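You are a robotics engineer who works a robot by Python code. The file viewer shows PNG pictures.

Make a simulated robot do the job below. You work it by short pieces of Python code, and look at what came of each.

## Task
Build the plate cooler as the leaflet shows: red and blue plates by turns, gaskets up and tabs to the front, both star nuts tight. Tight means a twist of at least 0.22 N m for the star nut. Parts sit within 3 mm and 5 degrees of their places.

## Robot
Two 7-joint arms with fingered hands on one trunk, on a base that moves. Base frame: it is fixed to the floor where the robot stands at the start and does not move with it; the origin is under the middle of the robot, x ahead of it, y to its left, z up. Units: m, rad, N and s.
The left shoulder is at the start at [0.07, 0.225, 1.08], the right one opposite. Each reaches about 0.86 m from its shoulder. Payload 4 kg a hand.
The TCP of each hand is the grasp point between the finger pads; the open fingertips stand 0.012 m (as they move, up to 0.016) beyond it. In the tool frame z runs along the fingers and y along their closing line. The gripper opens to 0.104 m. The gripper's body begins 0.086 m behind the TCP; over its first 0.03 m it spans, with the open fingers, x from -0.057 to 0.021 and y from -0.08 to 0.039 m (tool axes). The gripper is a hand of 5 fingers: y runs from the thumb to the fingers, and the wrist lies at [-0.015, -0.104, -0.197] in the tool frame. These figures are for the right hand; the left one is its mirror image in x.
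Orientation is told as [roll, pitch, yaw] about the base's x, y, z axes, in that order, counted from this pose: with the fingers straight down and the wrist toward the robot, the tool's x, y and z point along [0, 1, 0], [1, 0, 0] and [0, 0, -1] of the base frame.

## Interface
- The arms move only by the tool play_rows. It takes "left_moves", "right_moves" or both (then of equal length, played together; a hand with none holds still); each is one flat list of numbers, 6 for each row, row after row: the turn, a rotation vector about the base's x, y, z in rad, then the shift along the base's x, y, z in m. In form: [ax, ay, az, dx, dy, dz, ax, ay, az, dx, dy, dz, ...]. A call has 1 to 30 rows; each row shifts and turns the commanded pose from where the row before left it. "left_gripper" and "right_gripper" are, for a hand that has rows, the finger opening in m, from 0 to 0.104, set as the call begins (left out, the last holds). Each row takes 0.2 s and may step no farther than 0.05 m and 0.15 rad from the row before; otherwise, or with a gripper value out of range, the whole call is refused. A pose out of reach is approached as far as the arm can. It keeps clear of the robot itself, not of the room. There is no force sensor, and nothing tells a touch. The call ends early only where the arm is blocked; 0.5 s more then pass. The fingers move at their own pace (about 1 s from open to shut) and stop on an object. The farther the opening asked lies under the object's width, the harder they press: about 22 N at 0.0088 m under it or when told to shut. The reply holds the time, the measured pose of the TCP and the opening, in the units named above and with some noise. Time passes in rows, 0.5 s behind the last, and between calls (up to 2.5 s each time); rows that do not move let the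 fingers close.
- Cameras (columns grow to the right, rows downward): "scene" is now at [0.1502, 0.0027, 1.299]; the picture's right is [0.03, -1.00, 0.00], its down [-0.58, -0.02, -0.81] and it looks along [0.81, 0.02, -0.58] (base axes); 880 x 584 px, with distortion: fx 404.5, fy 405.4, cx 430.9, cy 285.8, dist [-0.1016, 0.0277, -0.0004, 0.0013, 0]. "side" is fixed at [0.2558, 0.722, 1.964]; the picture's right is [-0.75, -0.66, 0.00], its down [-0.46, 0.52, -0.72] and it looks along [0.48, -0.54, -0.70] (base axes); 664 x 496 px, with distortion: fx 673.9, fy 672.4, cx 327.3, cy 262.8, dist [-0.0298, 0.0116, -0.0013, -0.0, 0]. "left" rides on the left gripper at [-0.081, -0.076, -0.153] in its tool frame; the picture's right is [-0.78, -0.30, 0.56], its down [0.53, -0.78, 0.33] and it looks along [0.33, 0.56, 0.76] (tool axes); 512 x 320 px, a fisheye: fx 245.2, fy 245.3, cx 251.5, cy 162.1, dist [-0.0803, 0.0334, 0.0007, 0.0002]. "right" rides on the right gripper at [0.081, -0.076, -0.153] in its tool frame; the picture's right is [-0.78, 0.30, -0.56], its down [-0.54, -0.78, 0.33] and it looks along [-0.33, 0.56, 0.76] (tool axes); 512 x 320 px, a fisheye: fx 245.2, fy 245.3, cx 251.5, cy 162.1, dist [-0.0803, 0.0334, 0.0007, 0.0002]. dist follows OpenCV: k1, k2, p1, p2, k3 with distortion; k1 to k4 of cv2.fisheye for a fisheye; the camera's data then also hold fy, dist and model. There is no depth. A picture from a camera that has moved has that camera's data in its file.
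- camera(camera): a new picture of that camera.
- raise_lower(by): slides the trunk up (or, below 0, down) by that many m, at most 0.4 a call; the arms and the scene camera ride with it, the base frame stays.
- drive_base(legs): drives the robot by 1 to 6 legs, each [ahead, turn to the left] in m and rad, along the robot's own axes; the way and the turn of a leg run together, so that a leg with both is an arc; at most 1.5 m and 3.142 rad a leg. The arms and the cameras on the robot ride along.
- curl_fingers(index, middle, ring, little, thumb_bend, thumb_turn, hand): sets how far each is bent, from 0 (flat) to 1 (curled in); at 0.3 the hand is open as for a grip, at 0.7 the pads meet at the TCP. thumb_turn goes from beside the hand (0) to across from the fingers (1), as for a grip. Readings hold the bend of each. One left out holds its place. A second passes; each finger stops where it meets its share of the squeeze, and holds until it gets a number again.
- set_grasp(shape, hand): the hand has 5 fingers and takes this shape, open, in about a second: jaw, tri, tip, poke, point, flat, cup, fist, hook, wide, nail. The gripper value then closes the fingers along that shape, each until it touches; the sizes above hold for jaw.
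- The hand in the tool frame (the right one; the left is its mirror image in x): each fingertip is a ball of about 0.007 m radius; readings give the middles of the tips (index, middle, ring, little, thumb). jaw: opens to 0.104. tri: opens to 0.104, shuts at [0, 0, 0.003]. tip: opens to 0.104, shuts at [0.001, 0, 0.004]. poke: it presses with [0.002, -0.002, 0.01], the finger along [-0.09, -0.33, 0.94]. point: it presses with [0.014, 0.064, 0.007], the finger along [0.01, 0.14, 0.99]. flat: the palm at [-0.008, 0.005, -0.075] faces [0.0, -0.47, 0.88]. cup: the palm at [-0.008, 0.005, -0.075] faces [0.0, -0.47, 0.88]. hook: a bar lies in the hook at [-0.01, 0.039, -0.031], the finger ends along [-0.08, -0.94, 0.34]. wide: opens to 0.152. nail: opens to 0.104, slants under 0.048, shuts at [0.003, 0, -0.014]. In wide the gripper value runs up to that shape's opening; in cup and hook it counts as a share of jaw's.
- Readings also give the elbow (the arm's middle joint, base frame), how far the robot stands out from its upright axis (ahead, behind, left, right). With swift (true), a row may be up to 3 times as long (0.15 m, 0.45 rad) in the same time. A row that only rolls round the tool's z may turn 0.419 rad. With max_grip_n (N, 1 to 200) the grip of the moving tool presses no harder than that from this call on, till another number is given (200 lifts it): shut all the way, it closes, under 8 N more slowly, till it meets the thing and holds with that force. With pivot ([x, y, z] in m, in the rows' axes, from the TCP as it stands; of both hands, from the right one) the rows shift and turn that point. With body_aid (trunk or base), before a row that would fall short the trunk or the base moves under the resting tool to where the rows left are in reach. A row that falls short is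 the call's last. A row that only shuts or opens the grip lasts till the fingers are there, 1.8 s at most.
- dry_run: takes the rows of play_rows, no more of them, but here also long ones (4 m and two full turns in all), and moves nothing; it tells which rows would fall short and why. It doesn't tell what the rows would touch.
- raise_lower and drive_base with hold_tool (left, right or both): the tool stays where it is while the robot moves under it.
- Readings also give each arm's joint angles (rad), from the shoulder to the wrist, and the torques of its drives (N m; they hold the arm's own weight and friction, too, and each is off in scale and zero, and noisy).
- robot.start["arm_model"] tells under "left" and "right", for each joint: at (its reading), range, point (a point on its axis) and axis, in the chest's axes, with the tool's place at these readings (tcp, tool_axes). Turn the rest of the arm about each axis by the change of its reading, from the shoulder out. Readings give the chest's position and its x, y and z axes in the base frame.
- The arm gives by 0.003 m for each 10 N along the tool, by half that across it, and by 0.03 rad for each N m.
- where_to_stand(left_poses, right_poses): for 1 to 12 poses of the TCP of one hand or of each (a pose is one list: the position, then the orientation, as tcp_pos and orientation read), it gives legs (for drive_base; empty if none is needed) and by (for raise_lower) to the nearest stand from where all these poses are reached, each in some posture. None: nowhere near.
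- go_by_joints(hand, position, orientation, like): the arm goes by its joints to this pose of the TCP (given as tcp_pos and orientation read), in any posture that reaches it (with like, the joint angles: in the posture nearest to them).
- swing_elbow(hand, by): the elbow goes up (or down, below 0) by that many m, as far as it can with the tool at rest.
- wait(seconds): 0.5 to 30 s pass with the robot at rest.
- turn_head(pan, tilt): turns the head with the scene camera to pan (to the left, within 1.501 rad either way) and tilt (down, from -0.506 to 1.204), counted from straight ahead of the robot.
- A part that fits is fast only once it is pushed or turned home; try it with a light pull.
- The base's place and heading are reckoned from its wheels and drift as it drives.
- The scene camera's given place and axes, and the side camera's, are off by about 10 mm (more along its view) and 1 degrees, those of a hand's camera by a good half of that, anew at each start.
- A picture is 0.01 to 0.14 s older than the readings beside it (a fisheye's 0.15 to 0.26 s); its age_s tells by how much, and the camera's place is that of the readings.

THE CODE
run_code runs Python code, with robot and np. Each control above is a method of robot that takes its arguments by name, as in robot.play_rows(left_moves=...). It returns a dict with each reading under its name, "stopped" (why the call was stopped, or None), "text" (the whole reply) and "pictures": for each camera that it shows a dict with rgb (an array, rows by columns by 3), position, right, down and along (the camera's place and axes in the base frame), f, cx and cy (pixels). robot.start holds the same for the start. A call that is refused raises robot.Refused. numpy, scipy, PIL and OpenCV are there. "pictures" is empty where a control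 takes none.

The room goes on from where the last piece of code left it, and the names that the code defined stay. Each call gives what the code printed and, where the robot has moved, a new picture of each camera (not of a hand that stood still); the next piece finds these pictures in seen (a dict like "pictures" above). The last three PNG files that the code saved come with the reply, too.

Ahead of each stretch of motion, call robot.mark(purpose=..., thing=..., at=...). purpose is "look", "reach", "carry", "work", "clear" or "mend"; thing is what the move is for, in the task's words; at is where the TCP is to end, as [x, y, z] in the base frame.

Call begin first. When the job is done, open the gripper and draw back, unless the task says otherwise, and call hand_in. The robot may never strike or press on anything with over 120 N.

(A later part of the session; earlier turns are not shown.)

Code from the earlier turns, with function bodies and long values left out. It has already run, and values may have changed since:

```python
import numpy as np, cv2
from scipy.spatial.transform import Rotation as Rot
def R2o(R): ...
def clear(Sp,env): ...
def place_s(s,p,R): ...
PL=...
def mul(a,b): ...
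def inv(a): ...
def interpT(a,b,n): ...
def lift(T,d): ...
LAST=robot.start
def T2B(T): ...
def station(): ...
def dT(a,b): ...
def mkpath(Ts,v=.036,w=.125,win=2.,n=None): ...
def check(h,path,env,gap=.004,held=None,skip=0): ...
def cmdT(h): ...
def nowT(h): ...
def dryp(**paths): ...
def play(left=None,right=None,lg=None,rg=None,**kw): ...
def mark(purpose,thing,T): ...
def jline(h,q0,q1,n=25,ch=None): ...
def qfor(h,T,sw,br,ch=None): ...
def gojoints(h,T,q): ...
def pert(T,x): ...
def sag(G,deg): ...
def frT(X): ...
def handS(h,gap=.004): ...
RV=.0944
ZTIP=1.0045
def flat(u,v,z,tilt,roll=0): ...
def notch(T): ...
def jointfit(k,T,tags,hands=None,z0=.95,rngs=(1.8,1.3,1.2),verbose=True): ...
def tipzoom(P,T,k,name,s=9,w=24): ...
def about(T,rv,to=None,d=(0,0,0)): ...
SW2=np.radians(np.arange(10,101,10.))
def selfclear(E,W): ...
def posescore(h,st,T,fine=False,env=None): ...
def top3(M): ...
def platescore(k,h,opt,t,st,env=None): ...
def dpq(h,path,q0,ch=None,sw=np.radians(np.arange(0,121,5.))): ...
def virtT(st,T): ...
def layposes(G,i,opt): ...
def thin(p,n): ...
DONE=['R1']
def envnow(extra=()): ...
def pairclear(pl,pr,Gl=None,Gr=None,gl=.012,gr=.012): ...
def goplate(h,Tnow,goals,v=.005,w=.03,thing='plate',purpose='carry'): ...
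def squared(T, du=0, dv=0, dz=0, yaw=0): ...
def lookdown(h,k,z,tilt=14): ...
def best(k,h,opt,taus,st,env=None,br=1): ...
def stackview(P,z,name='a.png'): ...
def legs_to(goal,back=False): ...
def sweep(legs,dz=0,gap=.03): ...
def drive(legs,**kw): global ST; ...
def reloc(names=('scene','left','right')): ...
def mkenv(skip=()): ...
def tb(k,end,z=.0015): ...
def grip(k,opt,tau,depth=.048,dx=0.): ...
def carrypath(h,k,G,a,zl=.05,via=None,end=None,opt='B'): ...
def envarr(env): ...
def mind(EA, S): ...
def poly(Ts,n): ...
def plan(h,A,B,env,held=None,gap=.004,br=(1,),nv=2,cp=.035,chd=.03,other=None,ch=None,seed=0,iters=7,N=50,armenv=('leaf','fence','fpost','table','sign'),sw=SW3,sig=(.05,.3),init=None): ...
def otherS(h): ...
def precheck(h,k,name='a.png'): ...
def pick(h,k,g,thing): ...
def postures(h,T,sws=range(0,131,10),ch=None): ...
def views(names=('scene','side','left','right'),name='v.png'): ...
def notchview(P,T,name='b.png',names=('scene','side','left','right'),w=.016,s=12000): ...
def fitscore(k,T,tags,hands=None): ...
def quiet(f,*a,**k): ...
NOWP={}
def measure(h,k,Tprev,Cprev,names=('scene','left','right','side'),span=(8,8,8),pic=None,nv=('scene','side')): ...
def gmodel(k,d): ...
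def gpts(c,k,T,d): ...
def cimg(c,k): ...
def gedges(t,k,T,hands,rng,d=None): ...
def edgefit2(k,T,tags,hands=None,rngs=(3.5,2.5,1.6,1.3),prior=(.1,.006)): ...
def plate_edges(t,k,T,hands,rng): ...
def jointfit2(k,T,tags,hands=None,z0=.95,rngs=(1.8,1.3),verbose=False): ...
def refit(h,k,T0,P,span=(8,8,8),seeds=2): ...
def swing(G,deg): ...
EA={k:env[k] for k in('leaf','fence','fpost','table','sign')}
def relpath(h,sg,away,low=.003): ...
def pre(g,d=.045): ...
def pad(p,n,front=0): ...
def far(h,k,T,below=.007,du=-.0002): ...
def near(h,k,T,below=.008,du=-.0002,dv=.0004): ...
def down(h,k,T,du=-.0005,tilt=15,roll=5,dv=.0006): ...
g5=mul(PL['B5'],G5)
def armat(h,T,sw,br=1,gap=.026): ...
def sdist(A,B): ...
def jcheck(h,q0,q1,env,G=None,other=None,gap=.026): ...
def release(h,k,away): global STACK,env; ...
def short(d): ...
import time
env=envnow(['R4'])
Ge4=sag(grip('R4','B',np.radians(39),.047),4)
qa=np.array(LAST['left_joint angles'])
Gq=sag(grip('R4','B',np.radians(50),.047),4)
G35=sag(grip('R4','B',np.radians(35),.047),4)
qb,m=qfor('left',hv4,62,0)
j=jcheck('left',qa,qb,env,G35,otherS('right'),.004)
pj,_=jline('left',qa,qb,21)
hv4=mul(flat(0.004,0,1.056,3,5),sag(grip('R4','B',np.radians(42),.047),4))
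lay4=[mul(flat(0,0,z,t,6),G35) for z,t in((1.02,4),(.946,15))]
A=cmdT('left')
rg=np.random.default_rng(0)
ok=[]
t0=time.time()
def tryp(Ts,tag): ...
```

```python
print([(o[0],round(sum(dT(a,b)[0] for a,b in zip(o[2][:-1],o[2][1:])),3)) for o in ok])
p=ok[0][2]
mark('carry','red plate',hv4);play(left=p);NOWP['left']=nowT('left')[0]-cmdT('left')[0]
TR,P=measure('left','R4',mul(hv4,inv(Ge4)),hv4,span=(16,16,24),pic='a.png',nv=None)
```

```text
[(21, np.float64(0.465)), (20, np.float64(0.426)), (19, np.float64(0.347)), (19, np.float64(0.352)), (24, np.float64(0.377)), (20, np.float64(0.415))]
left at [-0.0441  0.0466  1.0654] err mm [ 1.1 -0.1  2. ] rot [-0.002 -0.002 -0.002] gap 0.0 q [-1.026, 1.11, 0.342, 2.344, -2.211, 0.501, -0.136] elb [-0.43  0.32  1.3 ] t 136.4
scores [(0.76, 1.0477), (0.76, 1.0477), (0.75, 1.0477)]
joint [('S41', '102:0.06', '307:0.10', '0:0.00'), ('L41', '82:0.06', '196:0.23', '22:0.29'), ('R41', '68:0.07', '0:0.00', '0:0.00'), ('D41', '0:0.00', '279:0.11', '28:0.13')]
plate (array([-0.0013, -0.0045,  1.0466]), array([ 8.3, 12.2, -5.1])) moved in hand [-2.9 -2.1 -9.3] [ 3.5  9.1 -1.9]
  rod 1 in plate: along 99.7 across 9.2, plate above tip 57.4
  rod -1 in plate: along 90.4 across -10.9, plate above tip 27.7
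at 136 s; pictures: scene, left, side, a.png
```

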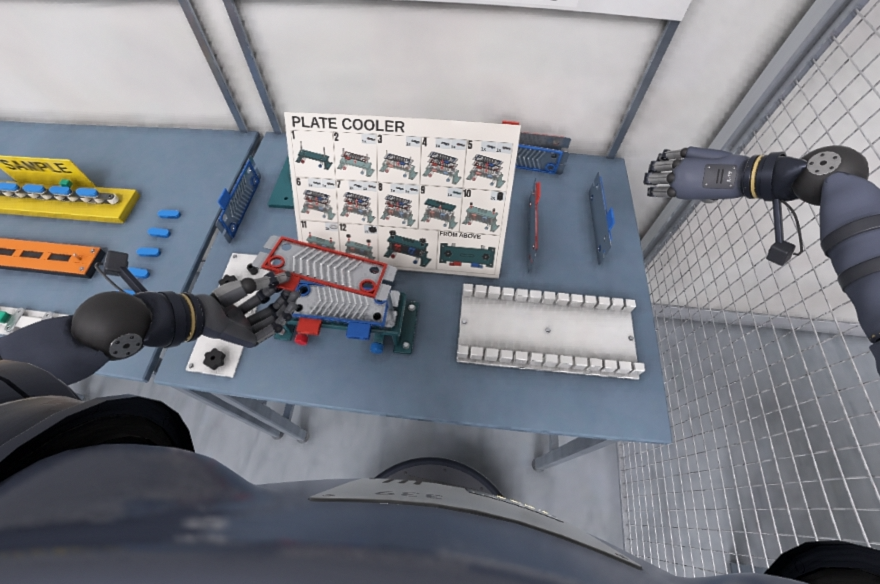

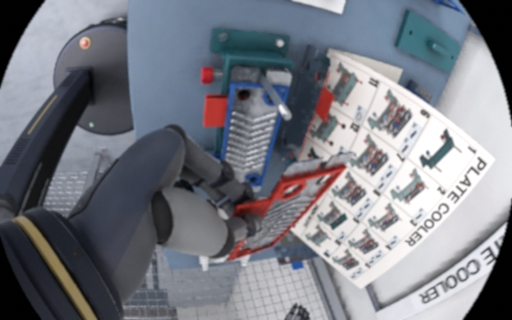

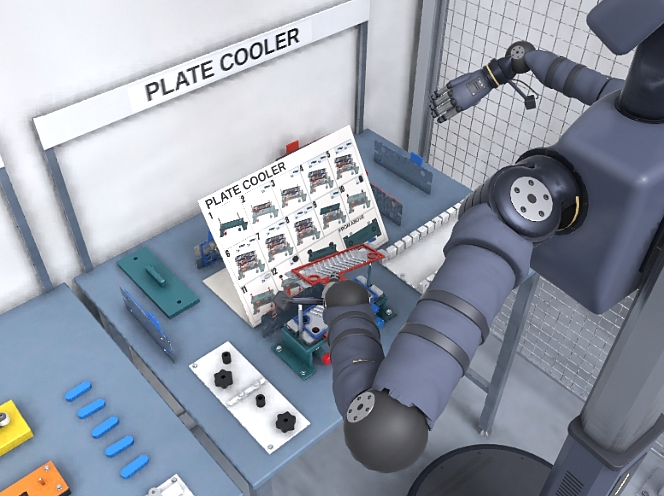

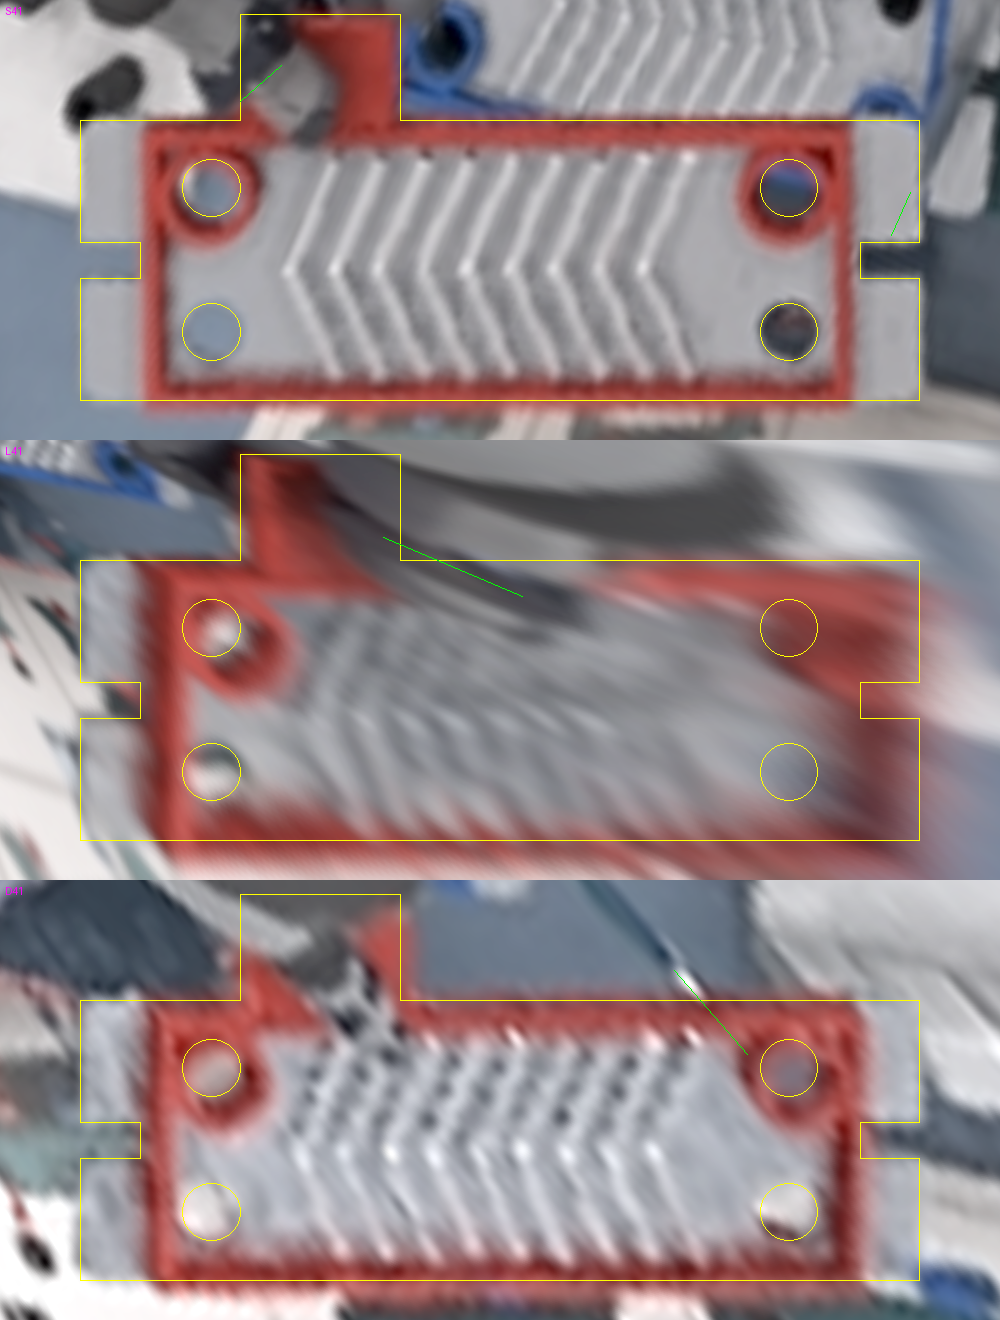

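```python
def ninfo(T,g):
    n=T[1][:,2];X=np.array([0,g*RV,0.]);X[2]=((T[0]-X)@n)/n[2];q=T[1].T@(X-T[0]);return abs(q[0]),q[1],X[2]-ZTIP
def hover(h,k,T,tilt=4,roll=7):
    sg=1 if k[0]=='R' else -1;z=ZTIP+.004+RV*np.tan(np.radians(roll));g=squared(flat(0,0,z,tilt,roll*sg),-.0004,.0005*sg)
    a=goplate(h,T,[lift(g,[0,0,.008]),g],v=[.015,.006],w=.06,thing=('red' if sg>0 else 'blue')+' plate')
    return measure(h,k,T,a,span=(6,6,6),nv=None)
def seat(h,k,T,tilt=4,start=0,**kw):
    sg=1 if k[0]=='R' else -1
    if start<1: T,P=hover(h,k,T,tilt)
    if start<2:
        T,P=far(h,k,T,du=-.0004)
        if ninfo(T,-sg)[2]>-.0035 or abs(ninfo(T,-sg)[1]+.0005)>.0016: print('FAR NOT ON');return T,P
    if start<3:
        T,P=near(h,k,T,du=-.0005,dv=.0003)
        if ninfo(T,sg)[2]>-.0035 or abs(ninfo(T,sg)[1]+.0005)>.0016: print('NEAR NOT ON');return T,P
    return down(h,k,T,du=-.0007,**kw)
TR,P=seat('left','R4',TR,tilt=6)
```

```text
5 rows (np.float64(0.0679), 'tabR', 5) every row is in reach
left at [-0.0485  0.0477  1.0314] err mm [1.7 0.  0.8] rot [ 0.004  0.005 -0.   ] gap 0.0 q [-0.902, 0.859, 0.164, 2.272, -2.405, 0.443, -0.216] elb [-0.48  0.27  1.25] t 137.9
scores [(0.76, 1.0165), (0.76, 1.0165), (0.75, 1.0165)]
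joint [('S42', '98:0.05', '309:0.13', '0:0.00'), ('L42', '82:0.06', '163:0.22', '11:0.08'), ('R42', '74:0.08', '0:0.00', '0:0.00'), ('D42', '0:0.00', '285:0.10', '5:0.08')]
plate (array([0.0002, 0.0018, 1.0157]), array([10.6,  7.4,  1. ])) moved in hand [-0.   1.2 -3.2] [3.6 1.4 0.6]
  rod 1 in plate: along 94.2 across -0.4, plate above tip 28.6
  rod -1 in plate: along 97.9 across 0.8, plate above tip -6.7
2 rows (np.float64(0.0677), 'tabR', 2) every row is in reach
left at [-0.05    0.0463  1.0296] err mm [ 0.5 -0.4 -0.8] rot [0.002 0.001 0.001] gap 0.0 q [-0.904, 0.864, 0.159, 2.269, -2.398, 0.429, -0.225] elb [-0.48  0.27  1.25] t 138.8
scores [(0.76, 1.0167), (0.76, 1.0167), (0.75, 1.0167)]
joint [('S43', '98:0.05', '309:0.11', '0:0.00'), ('L43', '84:0.05', '177:0.19', '11:0.14'), ('R43', '70:0.07', '0:0.00', '0:0.00'), ('D43', '0:0.00', '285:0.10', '7:0.14')]
plate (array([-0.0008,  0.0001,  1.0163]), array([10.4,  7.1,  1.1])) moved in hand [0.8 0.1 2.3] [-0.2 -0.3  0.4]
  rod 1 in plate: along 95.8 across -1.5, plate above tip 29.0
  rod -1 in plate: along 96.1 across -0.1, plate above tip -5.7
7 rows (np.float64(0.0325), 'tabR', 7) every row is in reach
left at [-0.05    0.0458  0.9927] err mm [-0.  -1.4 -0.6] rot [ 0.002  0.003 -0.003] gap 0.0 q [-0.829, 0.859, 0.04, 2.154, -2.391, 0.354, -0.284] elb [-0.47  0.27  1.23] t 140.6
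scores [(0.77, 0.9787), (0.77, 0.9787), (0.77, 0.9787)]
joint [('S44', '98:0.05', '309:0.14', '15:0.13'), ('L44', '92:0.07', '164:0.12', '20:0.27'), ('R44', '70:0.07', '0:0.00', '0:0.00'), ('D44', '0:0.00', '285:0.11', '24:0.21')]
plate (array([0.0002, 0.0013, 0.9781]), array([11.6,  6.4,  0.8])) moved in hand [ 1.3  2.1 -1.3] [ 1.2 -0.6  0.1]
  rod 1 in plate: along 95.0 across -0.1, plate above tip -7.2
  rod -1 in plate: along 97.7 across 0.5, plate above tip -46.1
6 rows (np.float64(0.0068), 'tabR', 6) every row is in reach
left at [-0.0496  0.0478  0.9627] err mm [-0.3  0.3 -0.5] rot [-0.003 -0.    -0.002] gap 0.0 q [-0.731, 1.009, -0.113, 2.051, -2.157, 0.284, -0.251] elb [-0.42  0.3   1.25] t 142.2
scores [(0.72, 0.948), (0.72, 0.948), (0.72, 0.9481)]
joint [('S45', '98:0.05', '309:0.10', '35:0.14'), ('L45', '94:0.07', '176:0.10', '23:0.12'), ('R45', '70:0.07', '0:0.00', '0:0.00'), ('D45', '0:0.00', '285:0.11', '31:0.11')]
plate (array([-0.0007,  0.001 ,  0.9475]), array([ 4.2, 14.8,  0.8])) moved in hand [ 0.2 -1.4  1.3] [-0.7 -0.2  0.2]
  rod 1 in plate: along 93.7 across -1.2, plate above tip -50.4
  rod -1 in plate: along 95.7 across -0.3, plate above tip -64.2
at 142 s; pictures: scene, left, side, b.png
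```

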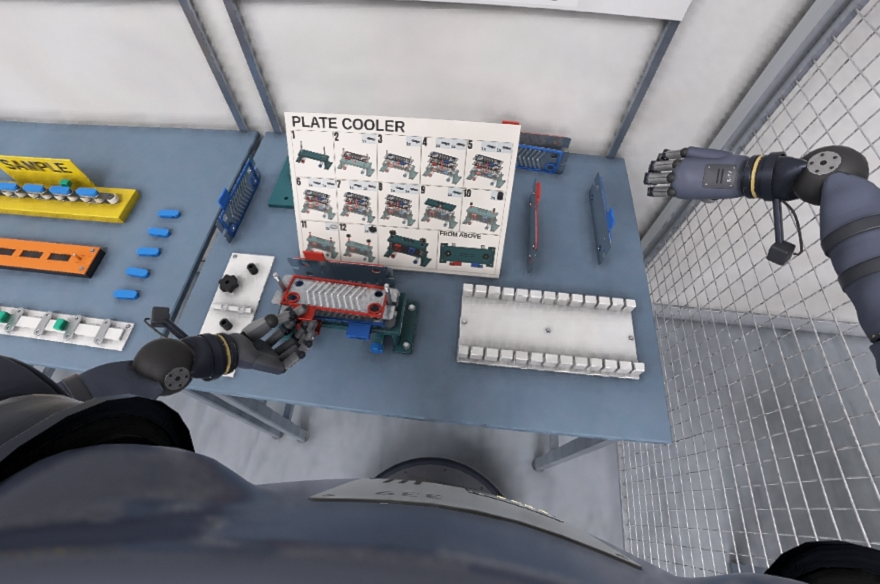

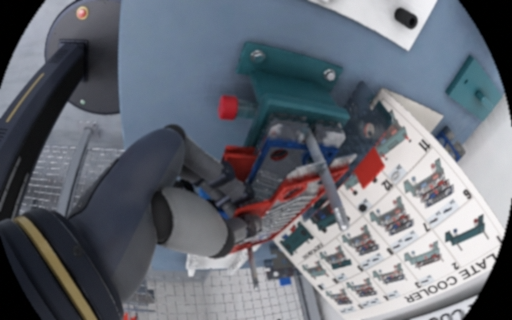

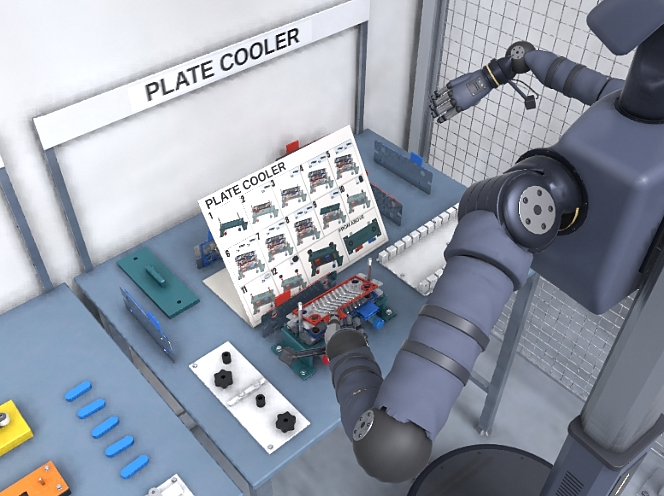

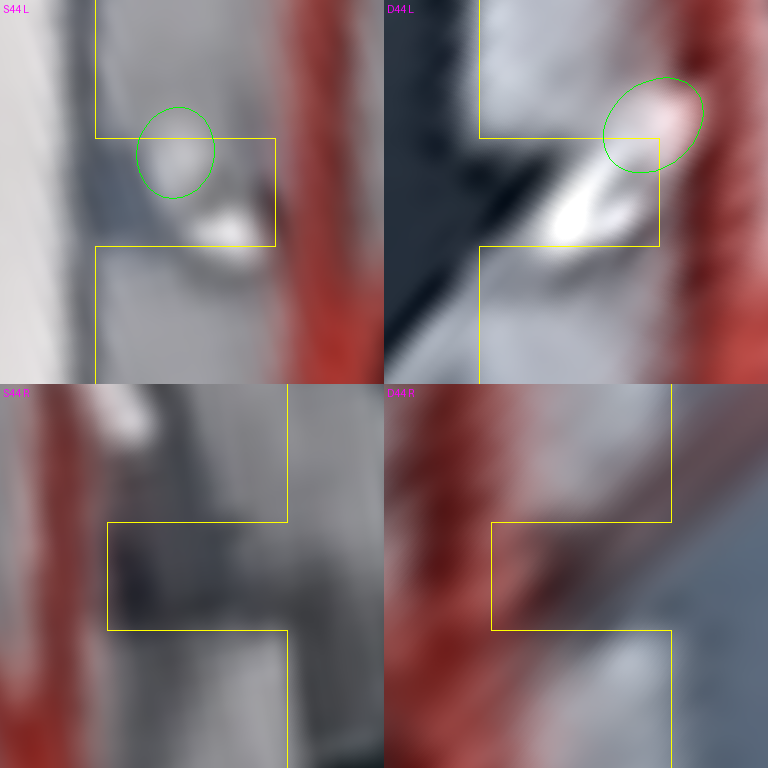

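```python
T=release('left','R4',[-.015,.075,.03]);STACK=.911+.004*len(DONE);env=envnow()
pr=mkpath([cmdT('right'),pre(g5,.07),pre(g5,.04)],v=[.036,.02]);c=check('right',pr,env,.026)[0];d=dryp(right=pr+[g5]);print(c,d);assert c[0]>.01 and d.startswith('every')
mark('reach','blue plate',g5);play(right=pr)
P=precheck('right','B5')
```

```text
(np.float64(0.0004), 'tabR', 2) every row is in reach
left at [-0.0932  0.1237  0.9896] err mm [-0.8  1.2 -0.6] rot [-0.004 -0.001 -0.002] gap 0.0101 q [-0.771, 0.33, 0.585, 2.04, -1.768, 1.075, -1.077] elb [-0.54  0.15  1.16] t 146.0
lies (array([-0.0009,  0.0004,  0.9264]), array([ 0.1, -0.7,  0.2])) 0.74
  rod 1 in plate: along 94.0 across -1.3, plate above tip -77.9
  rod -1 in plate: along 94.8 across -0.5, plate above tip -78.2
(np.float64(0.0151), 'B5t', 7) every row is in reach
right at [ 0.2173 -0.5045  0.9612] err mm [0.  0.2 0.2] rot [ 0.004  0.001 -0.001] gap 0.0243 q [0.679, 0.555, -0.651, 0.993, 1.634, -0.897, -2.133] elb [-0.2  -0.62  1.18] t 147.9
R47 27 [ 0.0011  0.0007 -0.0007  0.0002 -0.0028 -0.0012]
S47 49 [-0.0006 -0.0007 -0.0009  0.0003 -0.0009 -0.0002]
at 148 s; pictures: scene, right, left, side, b.png, a.png
```

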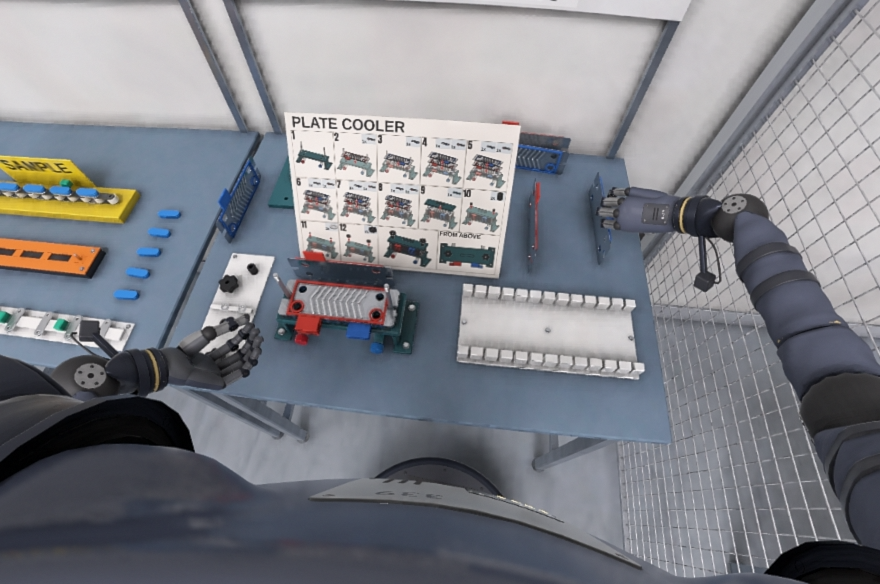

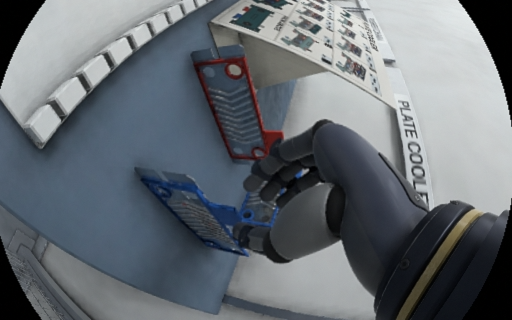

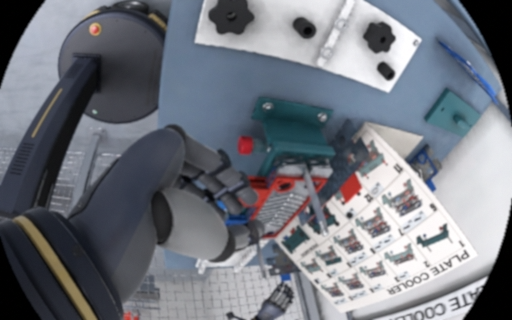

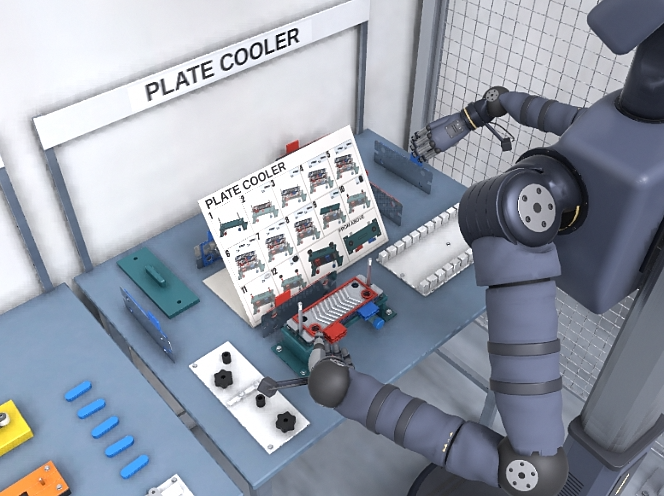

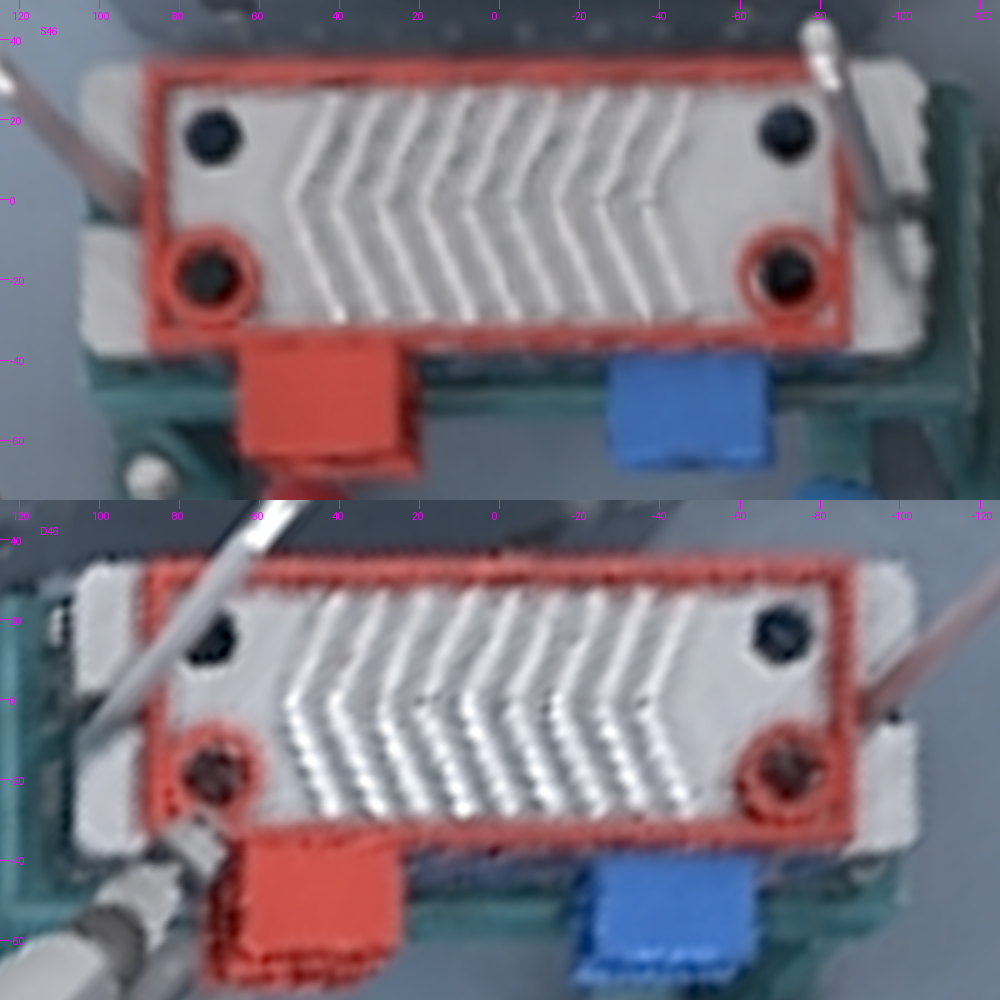

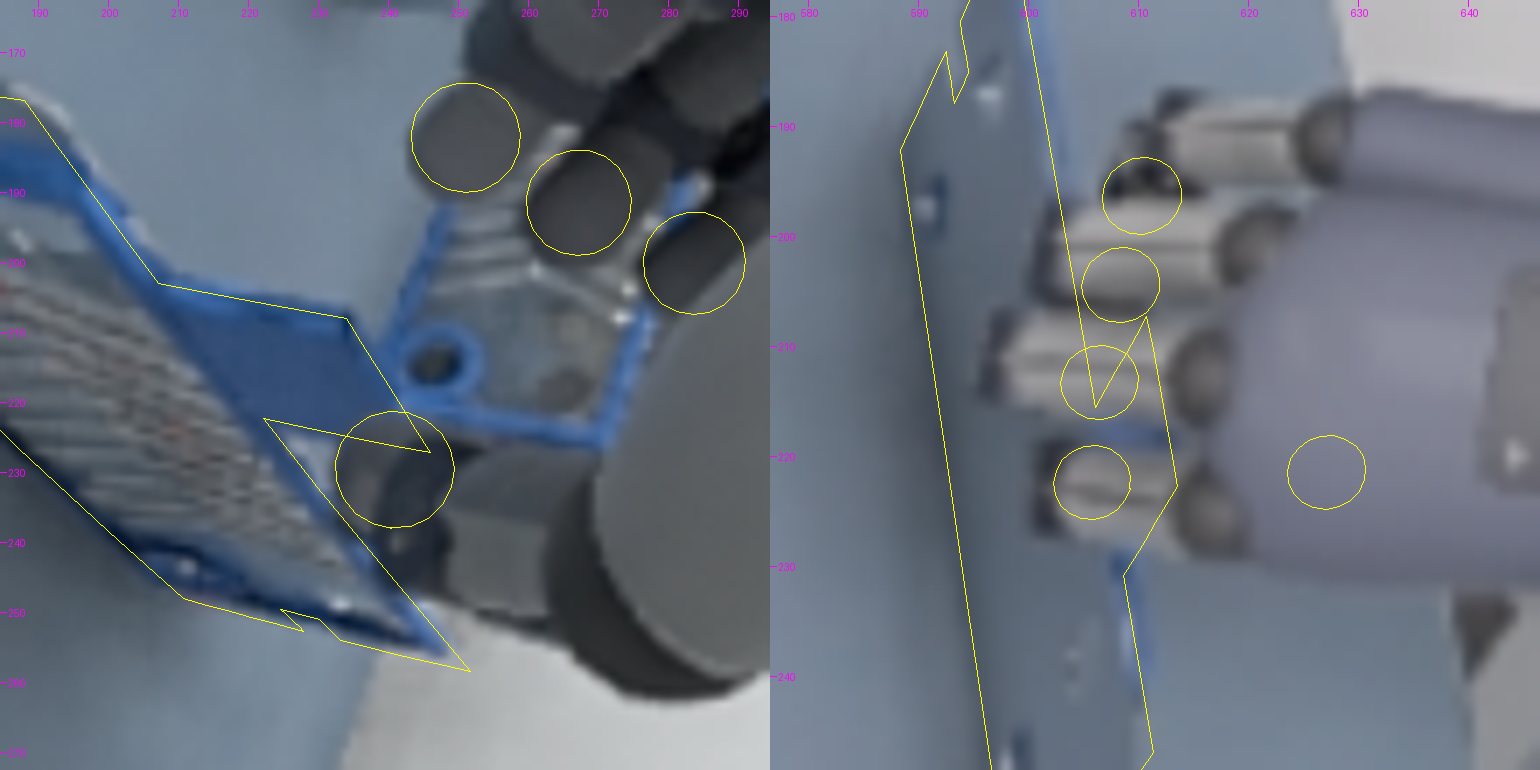

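```python
def fetch(h,k,g,tau,zl=.085,**kw):
    global env
    sg=1 if k[0]=='R' else -1;s=np.sign(tau);name=('red' if sg>0 else 'blue')+' plate';env=envnow([k]);o='left' if h=='right' else 'right'
    G0=sag(grip(k,'B',np.radians(tau),.046),0);Gm=sag(grip(k,'B',np.radians(tau+7*s),.046),7);G1=sag(grip(k,'B',np.radians(tau+15*s),.046),10)
    hv=mul(flat(0,0,1.06,4,5*sg),Gm);Ts=plan(h,lift(g,[0,0,zl]),hv,env,held=Gm,other=otherS(o),cp=.05,**kw);pc=mkpath([g]+Ts,v=[.017]+[.036]*3)
    c=[check(h,pc,env,.004,x,skip=5) for x in(G0,G1)];d=dryp(**{h:[cmdT(h)]+thin(pc,27)+[mul(flat(0,0,z,t,6*sg),Gm) for z,t in((1.0,4),(STACK+.019,15))]});print(len(pc),c,d)
    assert d.startswith('every') and min(min(x[1][0],x[0][0]) for x in c)>.015
    pick(h,k,g,name);mark('carry',name,hv);play(**{h:pc});NOWP[h]=nowT(h)[0]-cmdT(h)[0]
    return measure(h,k,flat(0,0,1.06,4,5*sg),hv,span=(16,16,24),pic='a.png',nv=None)
TB,P=fetch('right','B5',g5,-40)
```

```text
plan rows 18 hand 0.045 plate 0.05 other 0.095 joint 0.26
27 [((np.float64(0.0451), 'rodR', 24), (np.float64(0.026), 'rodL', 26)), ((np.float64(0.0451), 'rodR', 24), (np.float64(0.0381), 'table', 6))] every row is in reach
right at [ 0.242  -0.5029  0.9301] err mm [-0.9  1.2 -0.2] rot [ 0.001  0.004 -0.001] gap 0.0243 q [0.775, 0.415, -0.623, 0.667, 1.672, -0.925, -2.351] elb [-0.16 -0.58  1.19] t 149.0
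right at [ 0.2431 -0.503   0.9317] err mm [0.2 1.  1.4] rot [ 0.002  0.    -0.002] gap 0.0 q [0.775, 0.417, -0.623, 0.672, 1.672, -0.923, -2.351] elb [-0.17 -0.58  1.19] t 150.7
[[0.0092, 0.0067, 0.0037], [-0.0104, 0.0071, 0.0034], [-0.0282, 0.0035, 0.0005], [-0.0422, 0.0033, -0.0124], [0.0004, -0.0058, 0.0029]]
right at [-0.0485 -0.0455  1.0677] err mm [-0.5  1.3 -0.7] rot [-0.001 -0.002 -0.001] gap 0.0 q [0.688, 0.068, -1.489, 1.955, 0.227, -1.381, -2.353] elb [-0.17 -0.45  1.14] t 156.4
scores [(0.66, 1.0425), (0.66, 1.0425), (0.16, 1.0642)]
joint [('S48', '94:0.06', '280:0.14', '13:0.19'), ('L48', '72:0.09', '202:0.22', '24:0.24'), ('R48', '68:0.05', '177:0.24', '14:0.22'), ('D48', '0:0.00', '281:0.10', '19:0.19')]
plate (array([-0.0015, -0.0039,  1.0413]), array([-18.4,   9.6,   0.9])) moved in hand [ -1.5  -3.9 -18.7] [-13.3   5.7   1.3]
  rod 1 in plate: along 103.7 across -5.9, plate above tip 3.5
  rod -1 in plate: along 95.4 across 2.5, plate above tip 67.0
at 156 s; pictures: scene, right, side, a.png
```

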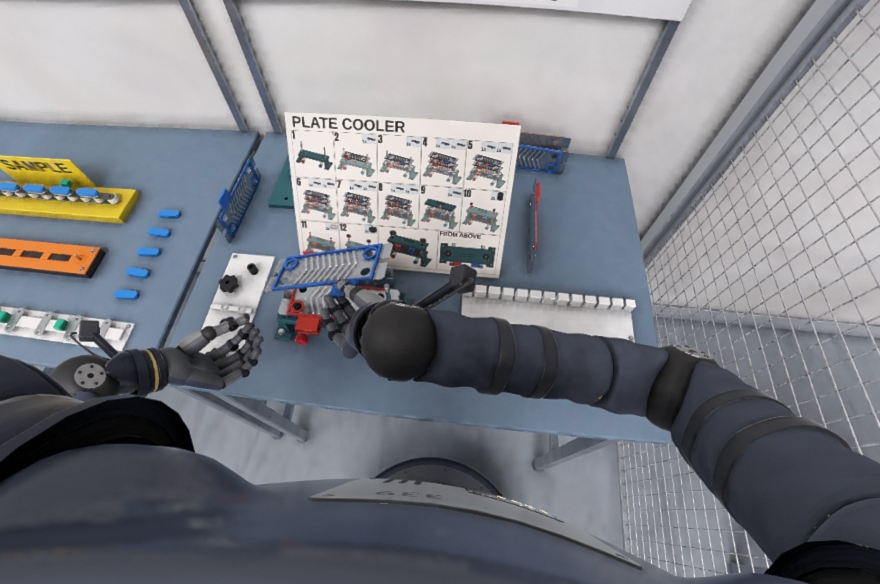

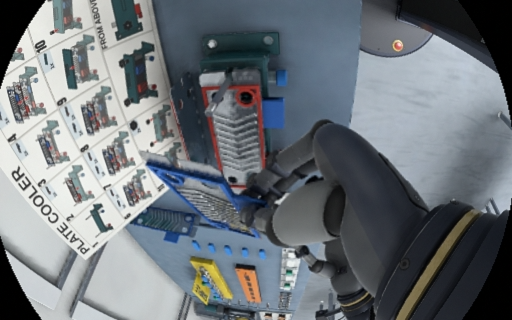

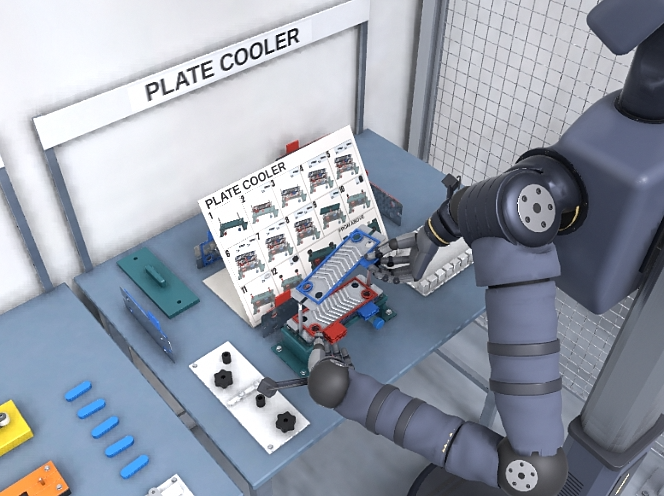

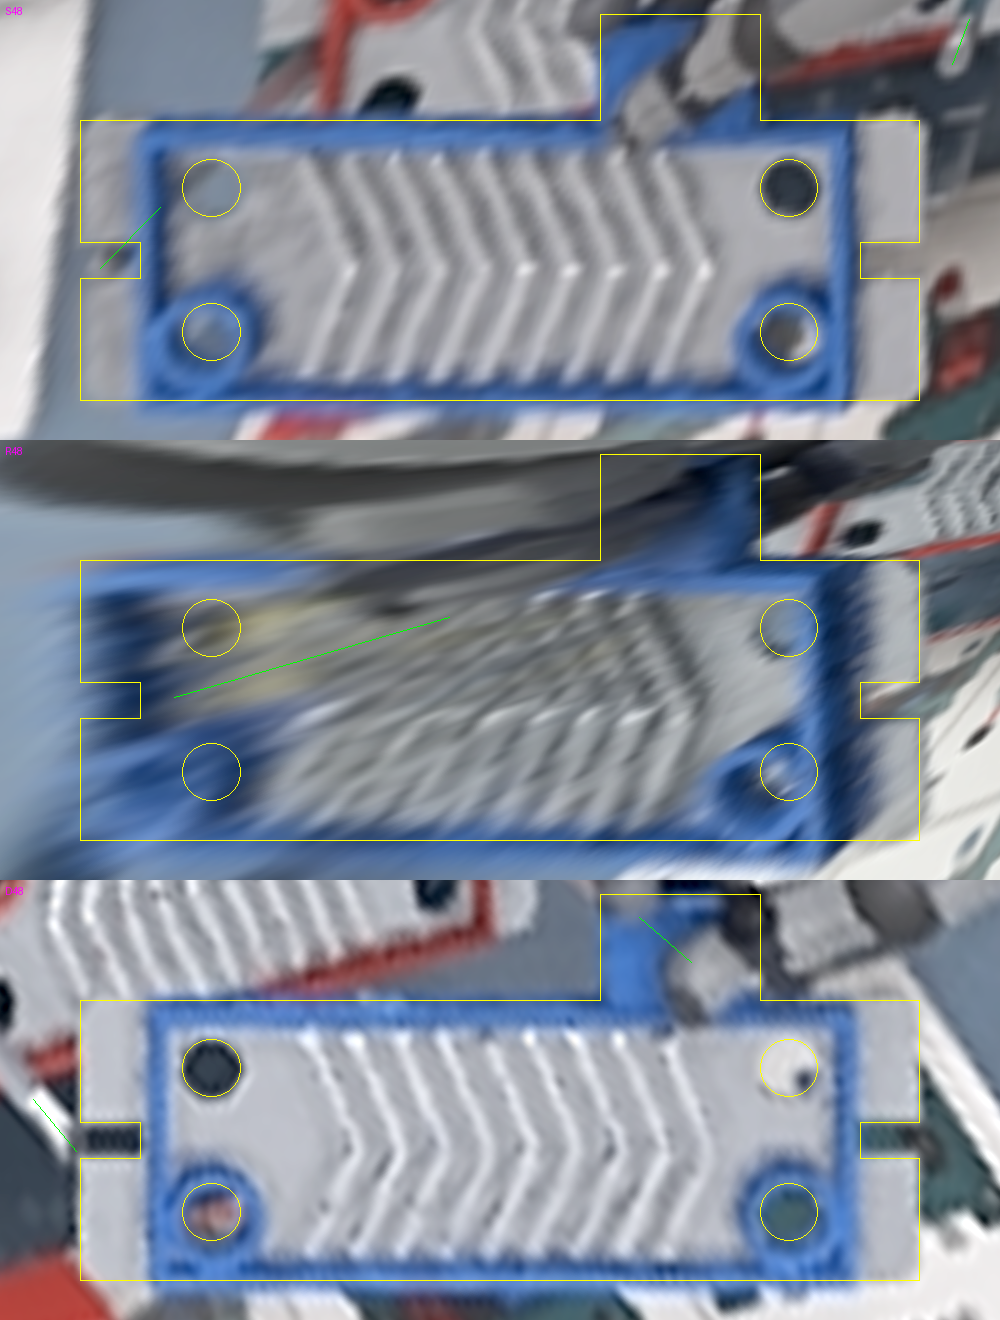

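```python
gq=squared(flat(0,0,1.033,5,-7),-.0004,-.0005)
a=goplate('right',TB,[flat(-.0015,-.003,1.042,8,-12),gq],v=.012,w=.05,thing='blue plate')
TB,P=measure('right','B5',TB,a,span=(10,10,6),nv=None)
print(LAST['right_fingertips'],LAST['right_bend'],mul(inv(TB),cmdT('right')))
```

```text
6 rows (np.float64(0.0776), 'tabB', 6) every row is in reach
right at [-0.0485 -0.0446  1.0471] err mm [ 1.2  1.7 -0.2] rot [0.002 0.001 0.001] gap 0.0 q [0.564, 0.164, -1.518, 1.927, -0.019, -1.08, -2.257] elb [-0.2  -0.49  1.12] t 158.1
scores [(0.71, 1.0341), (0.71, 1.0341), (0.71, 1.0341)]
joint [('S49', '94:0.05', '285:0.13', '6:0.65'), ('L49', '76:0.08', '151:0.15', '22:0.19'), ('R49', '62:0.06', '176:0.23', '22:0.08'), ('D49', '0:0.00', '281:0.10', '17:0.13')]
plate (array([ 0.0007, -0.0009,  1.0332]), array([-6.6,  5.1,  0. ])) moved in hand [-0.6 -0.8 -0.3] [0.4 0.1 0.3]
  rod 1 in plate: along 96.0 across 0.2, plate above tip 17.7
  rod -1 in plate: along 94.1 across 1.2, plate above tip 39.6
[[0.0061, 0.0068, 0.0032], [-0.0113, 0.0088, 0.0041], [-0.0266, -0.0024, -0.0016], [-0.0422, 0.0033, -0.0124], [-0.0011, -0.0064, 0.0031]] [0.7, 0.69, 0.73, 0.71, 0.7, 1.0] (array([-0.0464,  0.0512,  0.0042]), array([[-0.6871,  0.1378,  0.7133],
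       [-0.7218, -0.0171, -0.6919],
       [-0.0832, -0.9903,  0.1112]]))
at 158 s; pictures: scene, right, side
```

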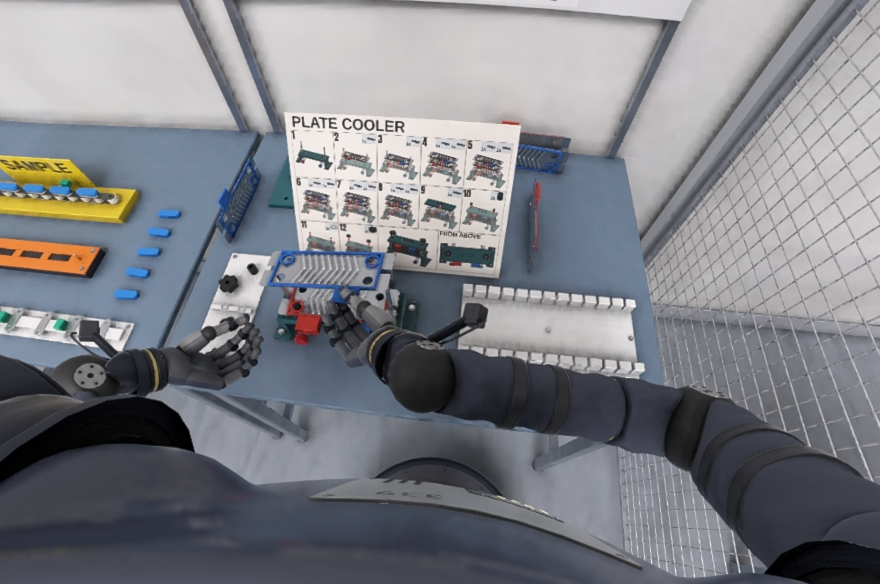

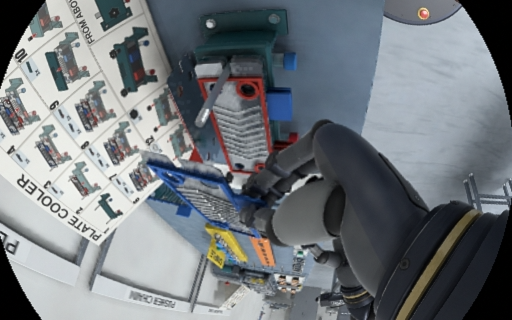

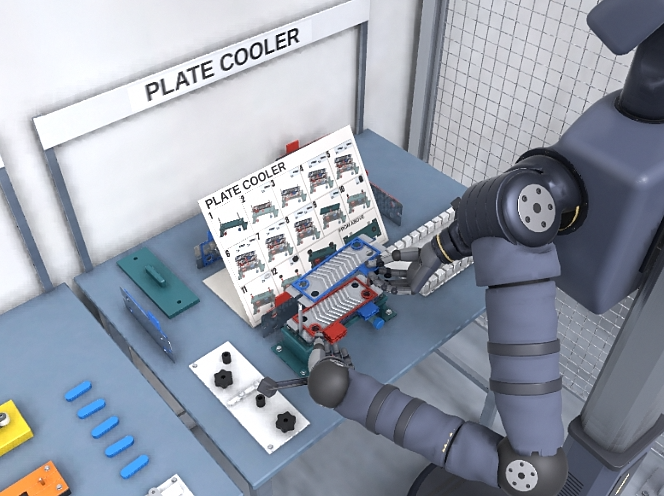

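```python
GB5=mul(inv(TB),cmdT('right'))
TB,P=seat('right','B5',TB,start=1)
```

```text
7 rows (np.float64(0.0534), 'tabB', 7) every row is in reach
right at [-0.0521 -0.0448  1.0226] err mm [-1.1  0.8  0. ] rot [-0.     0.004 -0.   ] gap 0.0 q [0.532, 0.168, -1.538, 1.868, -0.07, -1.025, -2.231] elb [-0.21 -0.49  1.11] t 160.1
scores [(0.74, 1.0092), (0.74, 1.0092), (0.73, 1.0092)]
joint [('S50', '96:0.07', '285:0.13', '0:0.00'), ('L50', '80:0.10', '197:0.17', '18:0.18'), ('R50', '60:0.05', '183:0.30', '18:0.09'), ('D50', '0:0.00', '282:0.10', '10:0.08')]
plate (array([-0.0005, -0.0013,  1.0081]), array([-6.3,  5.9, -0.2])) moved in hand [ 2.1  0.1 -0.6] [0.3 0.7 0. ]
  rod 1 in plate: along 96.3 across -0.7, plate above tip -7.1
  rod -1 in plate: along 93.7 across -0.4, plate above tip 13.9
5 rows (np.float64(0.0319), 'tabB', 5) every row is in reach
right at [-0.0498 -0.0435  1.0013] err mm [1.3 1.  0.6] rot [0.    0.004 0.002] gap 0.0 q [0.515, 0.164, -1.55, 1.803, -0.101, -0.963, -2.213] elb [-0.22 -0.48  1.11] t 161.6
scores [(0.71, 0.9869), (0.71, 0.9869), (0.71, 0.9869)]
joint [('S51', '96:0.05', '285:0.13', '6:0.16'), ('L51', '86:0.09', '221:0.14', '12:0.14'), ('R51', '60:0.06', '179:0.21', '21:0.24'), ('D51', '0:0.00', '282:0.10', '9:0.17')]
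plate (array([0.0001, 0.0006, 0.9859]), array([-5.5,  7.2,  0. ])) moved in hand [-1.7  0.7 -0.9] [0.8 1.3 0.3]
  rod 1 in plate: along 94.2 across -0.5, plate above tip -27.7
  rod -1 in plate: along 95.5 across 0.8, plate above tip -9.3
6 rows (np.float64(0.0098), 'tabB', 6) every row is in reach
right at [-0.0496 -0.0437  0.9712] err mm [ 0.8  1.2 -0.1] rot [-0.002 -0.003 -0.002] gap 0.0 q [0.518, 0.157, -1.539, 1.742, 0.026, -0.927, -2.199] elb [-0.22 -0.48  1.11] t 163.2
scores [(0.6, 0.9534), (0.6, 0.9534), (0.59, 0.9535)]
joint [('S52', '96:0.06', '285:0.13', '31:0.08'), ('L52', '92:0.10', '217:0.18', '26:0.12'), ('R52', '48:0.15', '187:0.13', '13:0.27'), ('D52', '0:0.00', '279:0.11', '30:0.15')]
plate (array([-0.0006, -0.0009,  0.9533]), array([-4.8, 12.5, -0.1])) moved in hand [ 0.5 -0.4  4. ] [ 0.2 -2.4  0.6]
  rod 1 in plate: along 95.7 across -1.3, plate above tip -59.5
  rod -1 in plate: along 93.8 across 0.0, plate above tip -43.3
at 163 s; pictures: scene, right, side, b.png
```

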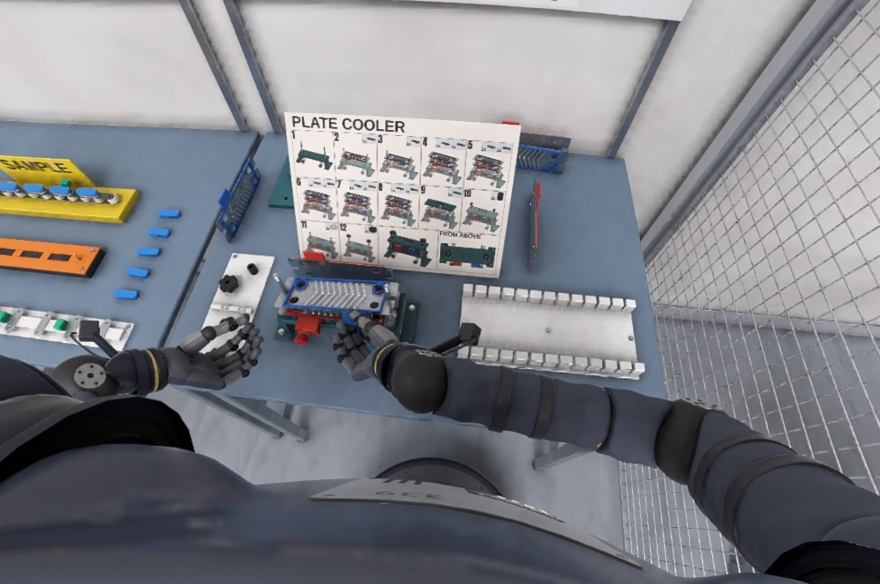

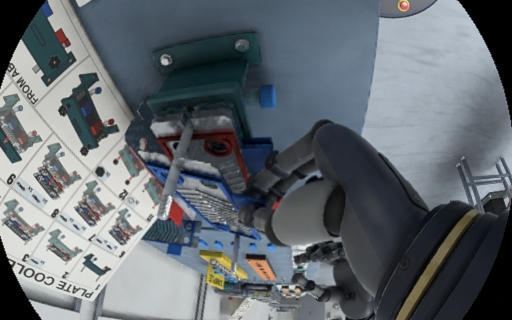

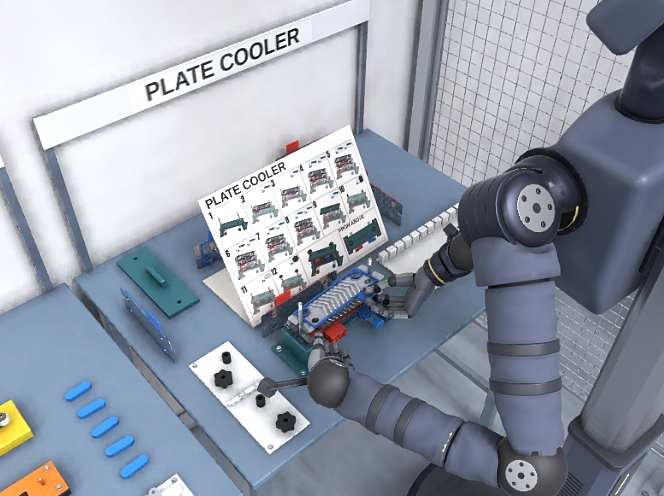

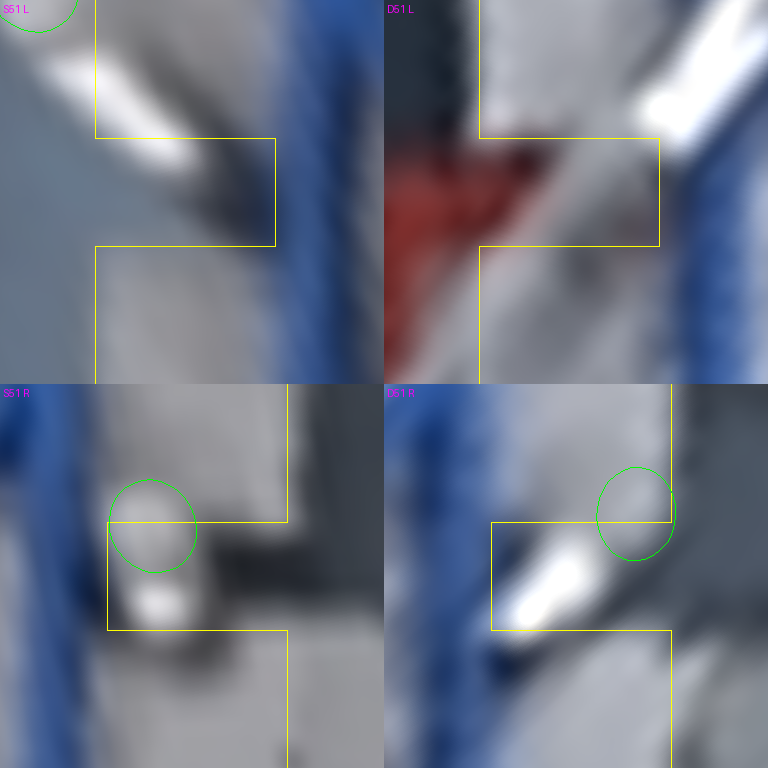

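```python
T=release('right','B5',[-.02,-.04,.04]);STACK=.911+.004*len(DONE);env=envnow()
def gripB(k,h,tau,pitch=-5,roll=4,depth=.048):
    G=sag(grip(k,'B',np.radians(tau),depth),pitch);sg=1 if k[0]=='R' else -1;c=G[0]+G[1]@np.array([0,0,.003]);R=Rot.from_rotvec(G[1][:,2]*np.radians(-roll*sg)).as_matrix();return mul((c-R@c,R),G)
print(GB5,gripB('B5','right',-46))
st=station()
for t in(-35,-42,-50):
    g=mul(PL['R6'],grip('R6','B',np.radians(t),.046));Ge=gripB('R6','right',t+5)
    X=(g,lift(g,[0,0,.08]),mul(flat(0,0,1.06,4,7),Ge),mul(flat(0,0,STACK+.019,15,5),Ge));ms=[posescore('right',st,x,env=EA) for x in X]
    print(t,[(m[1].max().round(2),np.degrees(SW2[m[1].argmax()]).round()) for m in ms],[clear(place_s(handS('right',gp),*x),{a:b for a,b in env.items() if not a.startswith('R6')}) for x,gp in zip(X,(.026,.004,.004,.012))])
```

```text
(np.float64(0.0043), 'tabB', 2) every row is in reach
right at [-0.0973 -0.0834  1.0065] err mm [ 1.1  1.5 -1.8] rot [-0.002 -0.003 -0.004] gap 0.013 q [0.463, 0.283, -1.55, 2.016, -0.033, -1.073, -2.19] elb [-0.24 -0.53  1.11] t 165.6
lies (array([-0.0013, -0.0008,  0.9308]), array([-0. , -0.9,  0.2])) 0.73
  rod 1 in plate: along 95.2 across -1.6, plate above tip -73.7
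  rod -1 in plate: along 93.6 across -1.0, plate above tip -73.7
(array([-0.0464,  0.0512,  0.0042]), array([[-0.6871,  0.1378,  0.7133],
       [-0.7218, -0.0171, -0.6919],
       [-0.0832, -0.9903,  0.1112]])) (array([-0.047 ,  0.05  ,  0.0002]), array([[-0.6886,  0.111 ,  0.7166],
       [-0.7218, -0.0102, -0.692 ],
       [-0.0695, -0.9938,  0.0872]]))
-35 [(np.float64(-1.0), np.float64(10.0)), (np.float64(0.39), np.float64(10.0)), (np.float64(0.19), np.float64(50.0)), (np.float64(0.19), np.float64(50.0))] [(np.float64(0.032840989137387075), 'leaf'), (np.float64(0.021933462481237943), 'leaf'), (np.float64(0.07317096521044425), 'rodL'), (np.float64(0.0029485748491614536), 'tabR')]
-42 [(np.float64(0.14), np.float64(10.0)), (np.float64(0.56), np.float64(30.0)), (np.float64(0.25), np.float64(50.0)), (np.float64(0.26), np.float64(50.0))] [(np.float64(0.03125118925825138), 'leaf'), (np.float64(0.021742369868818764), 'leaf'), (np.float64(0.074063809437315), 'rodL'), (np.float64(0.002562838438008872), 'tabR')]
-50 [(np.float64(0.24), np.float64(10.0)), (np.float64(0.7), np.float64(50.0)), (np.float64(0.33), np.float64(50.0)), (np.float64(0.32), np.float64(60.0))] [(np.float64(0.03037097384839003), 'leaf'), (np.float64(0.021562828046520127), 'leaf'), (np.float64(0.07418271259077609), 'rodL'), (np.float64(0.0021374285011103254), 'tabR')]
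at 166 s; pictures: scene, right, side, b.png
```

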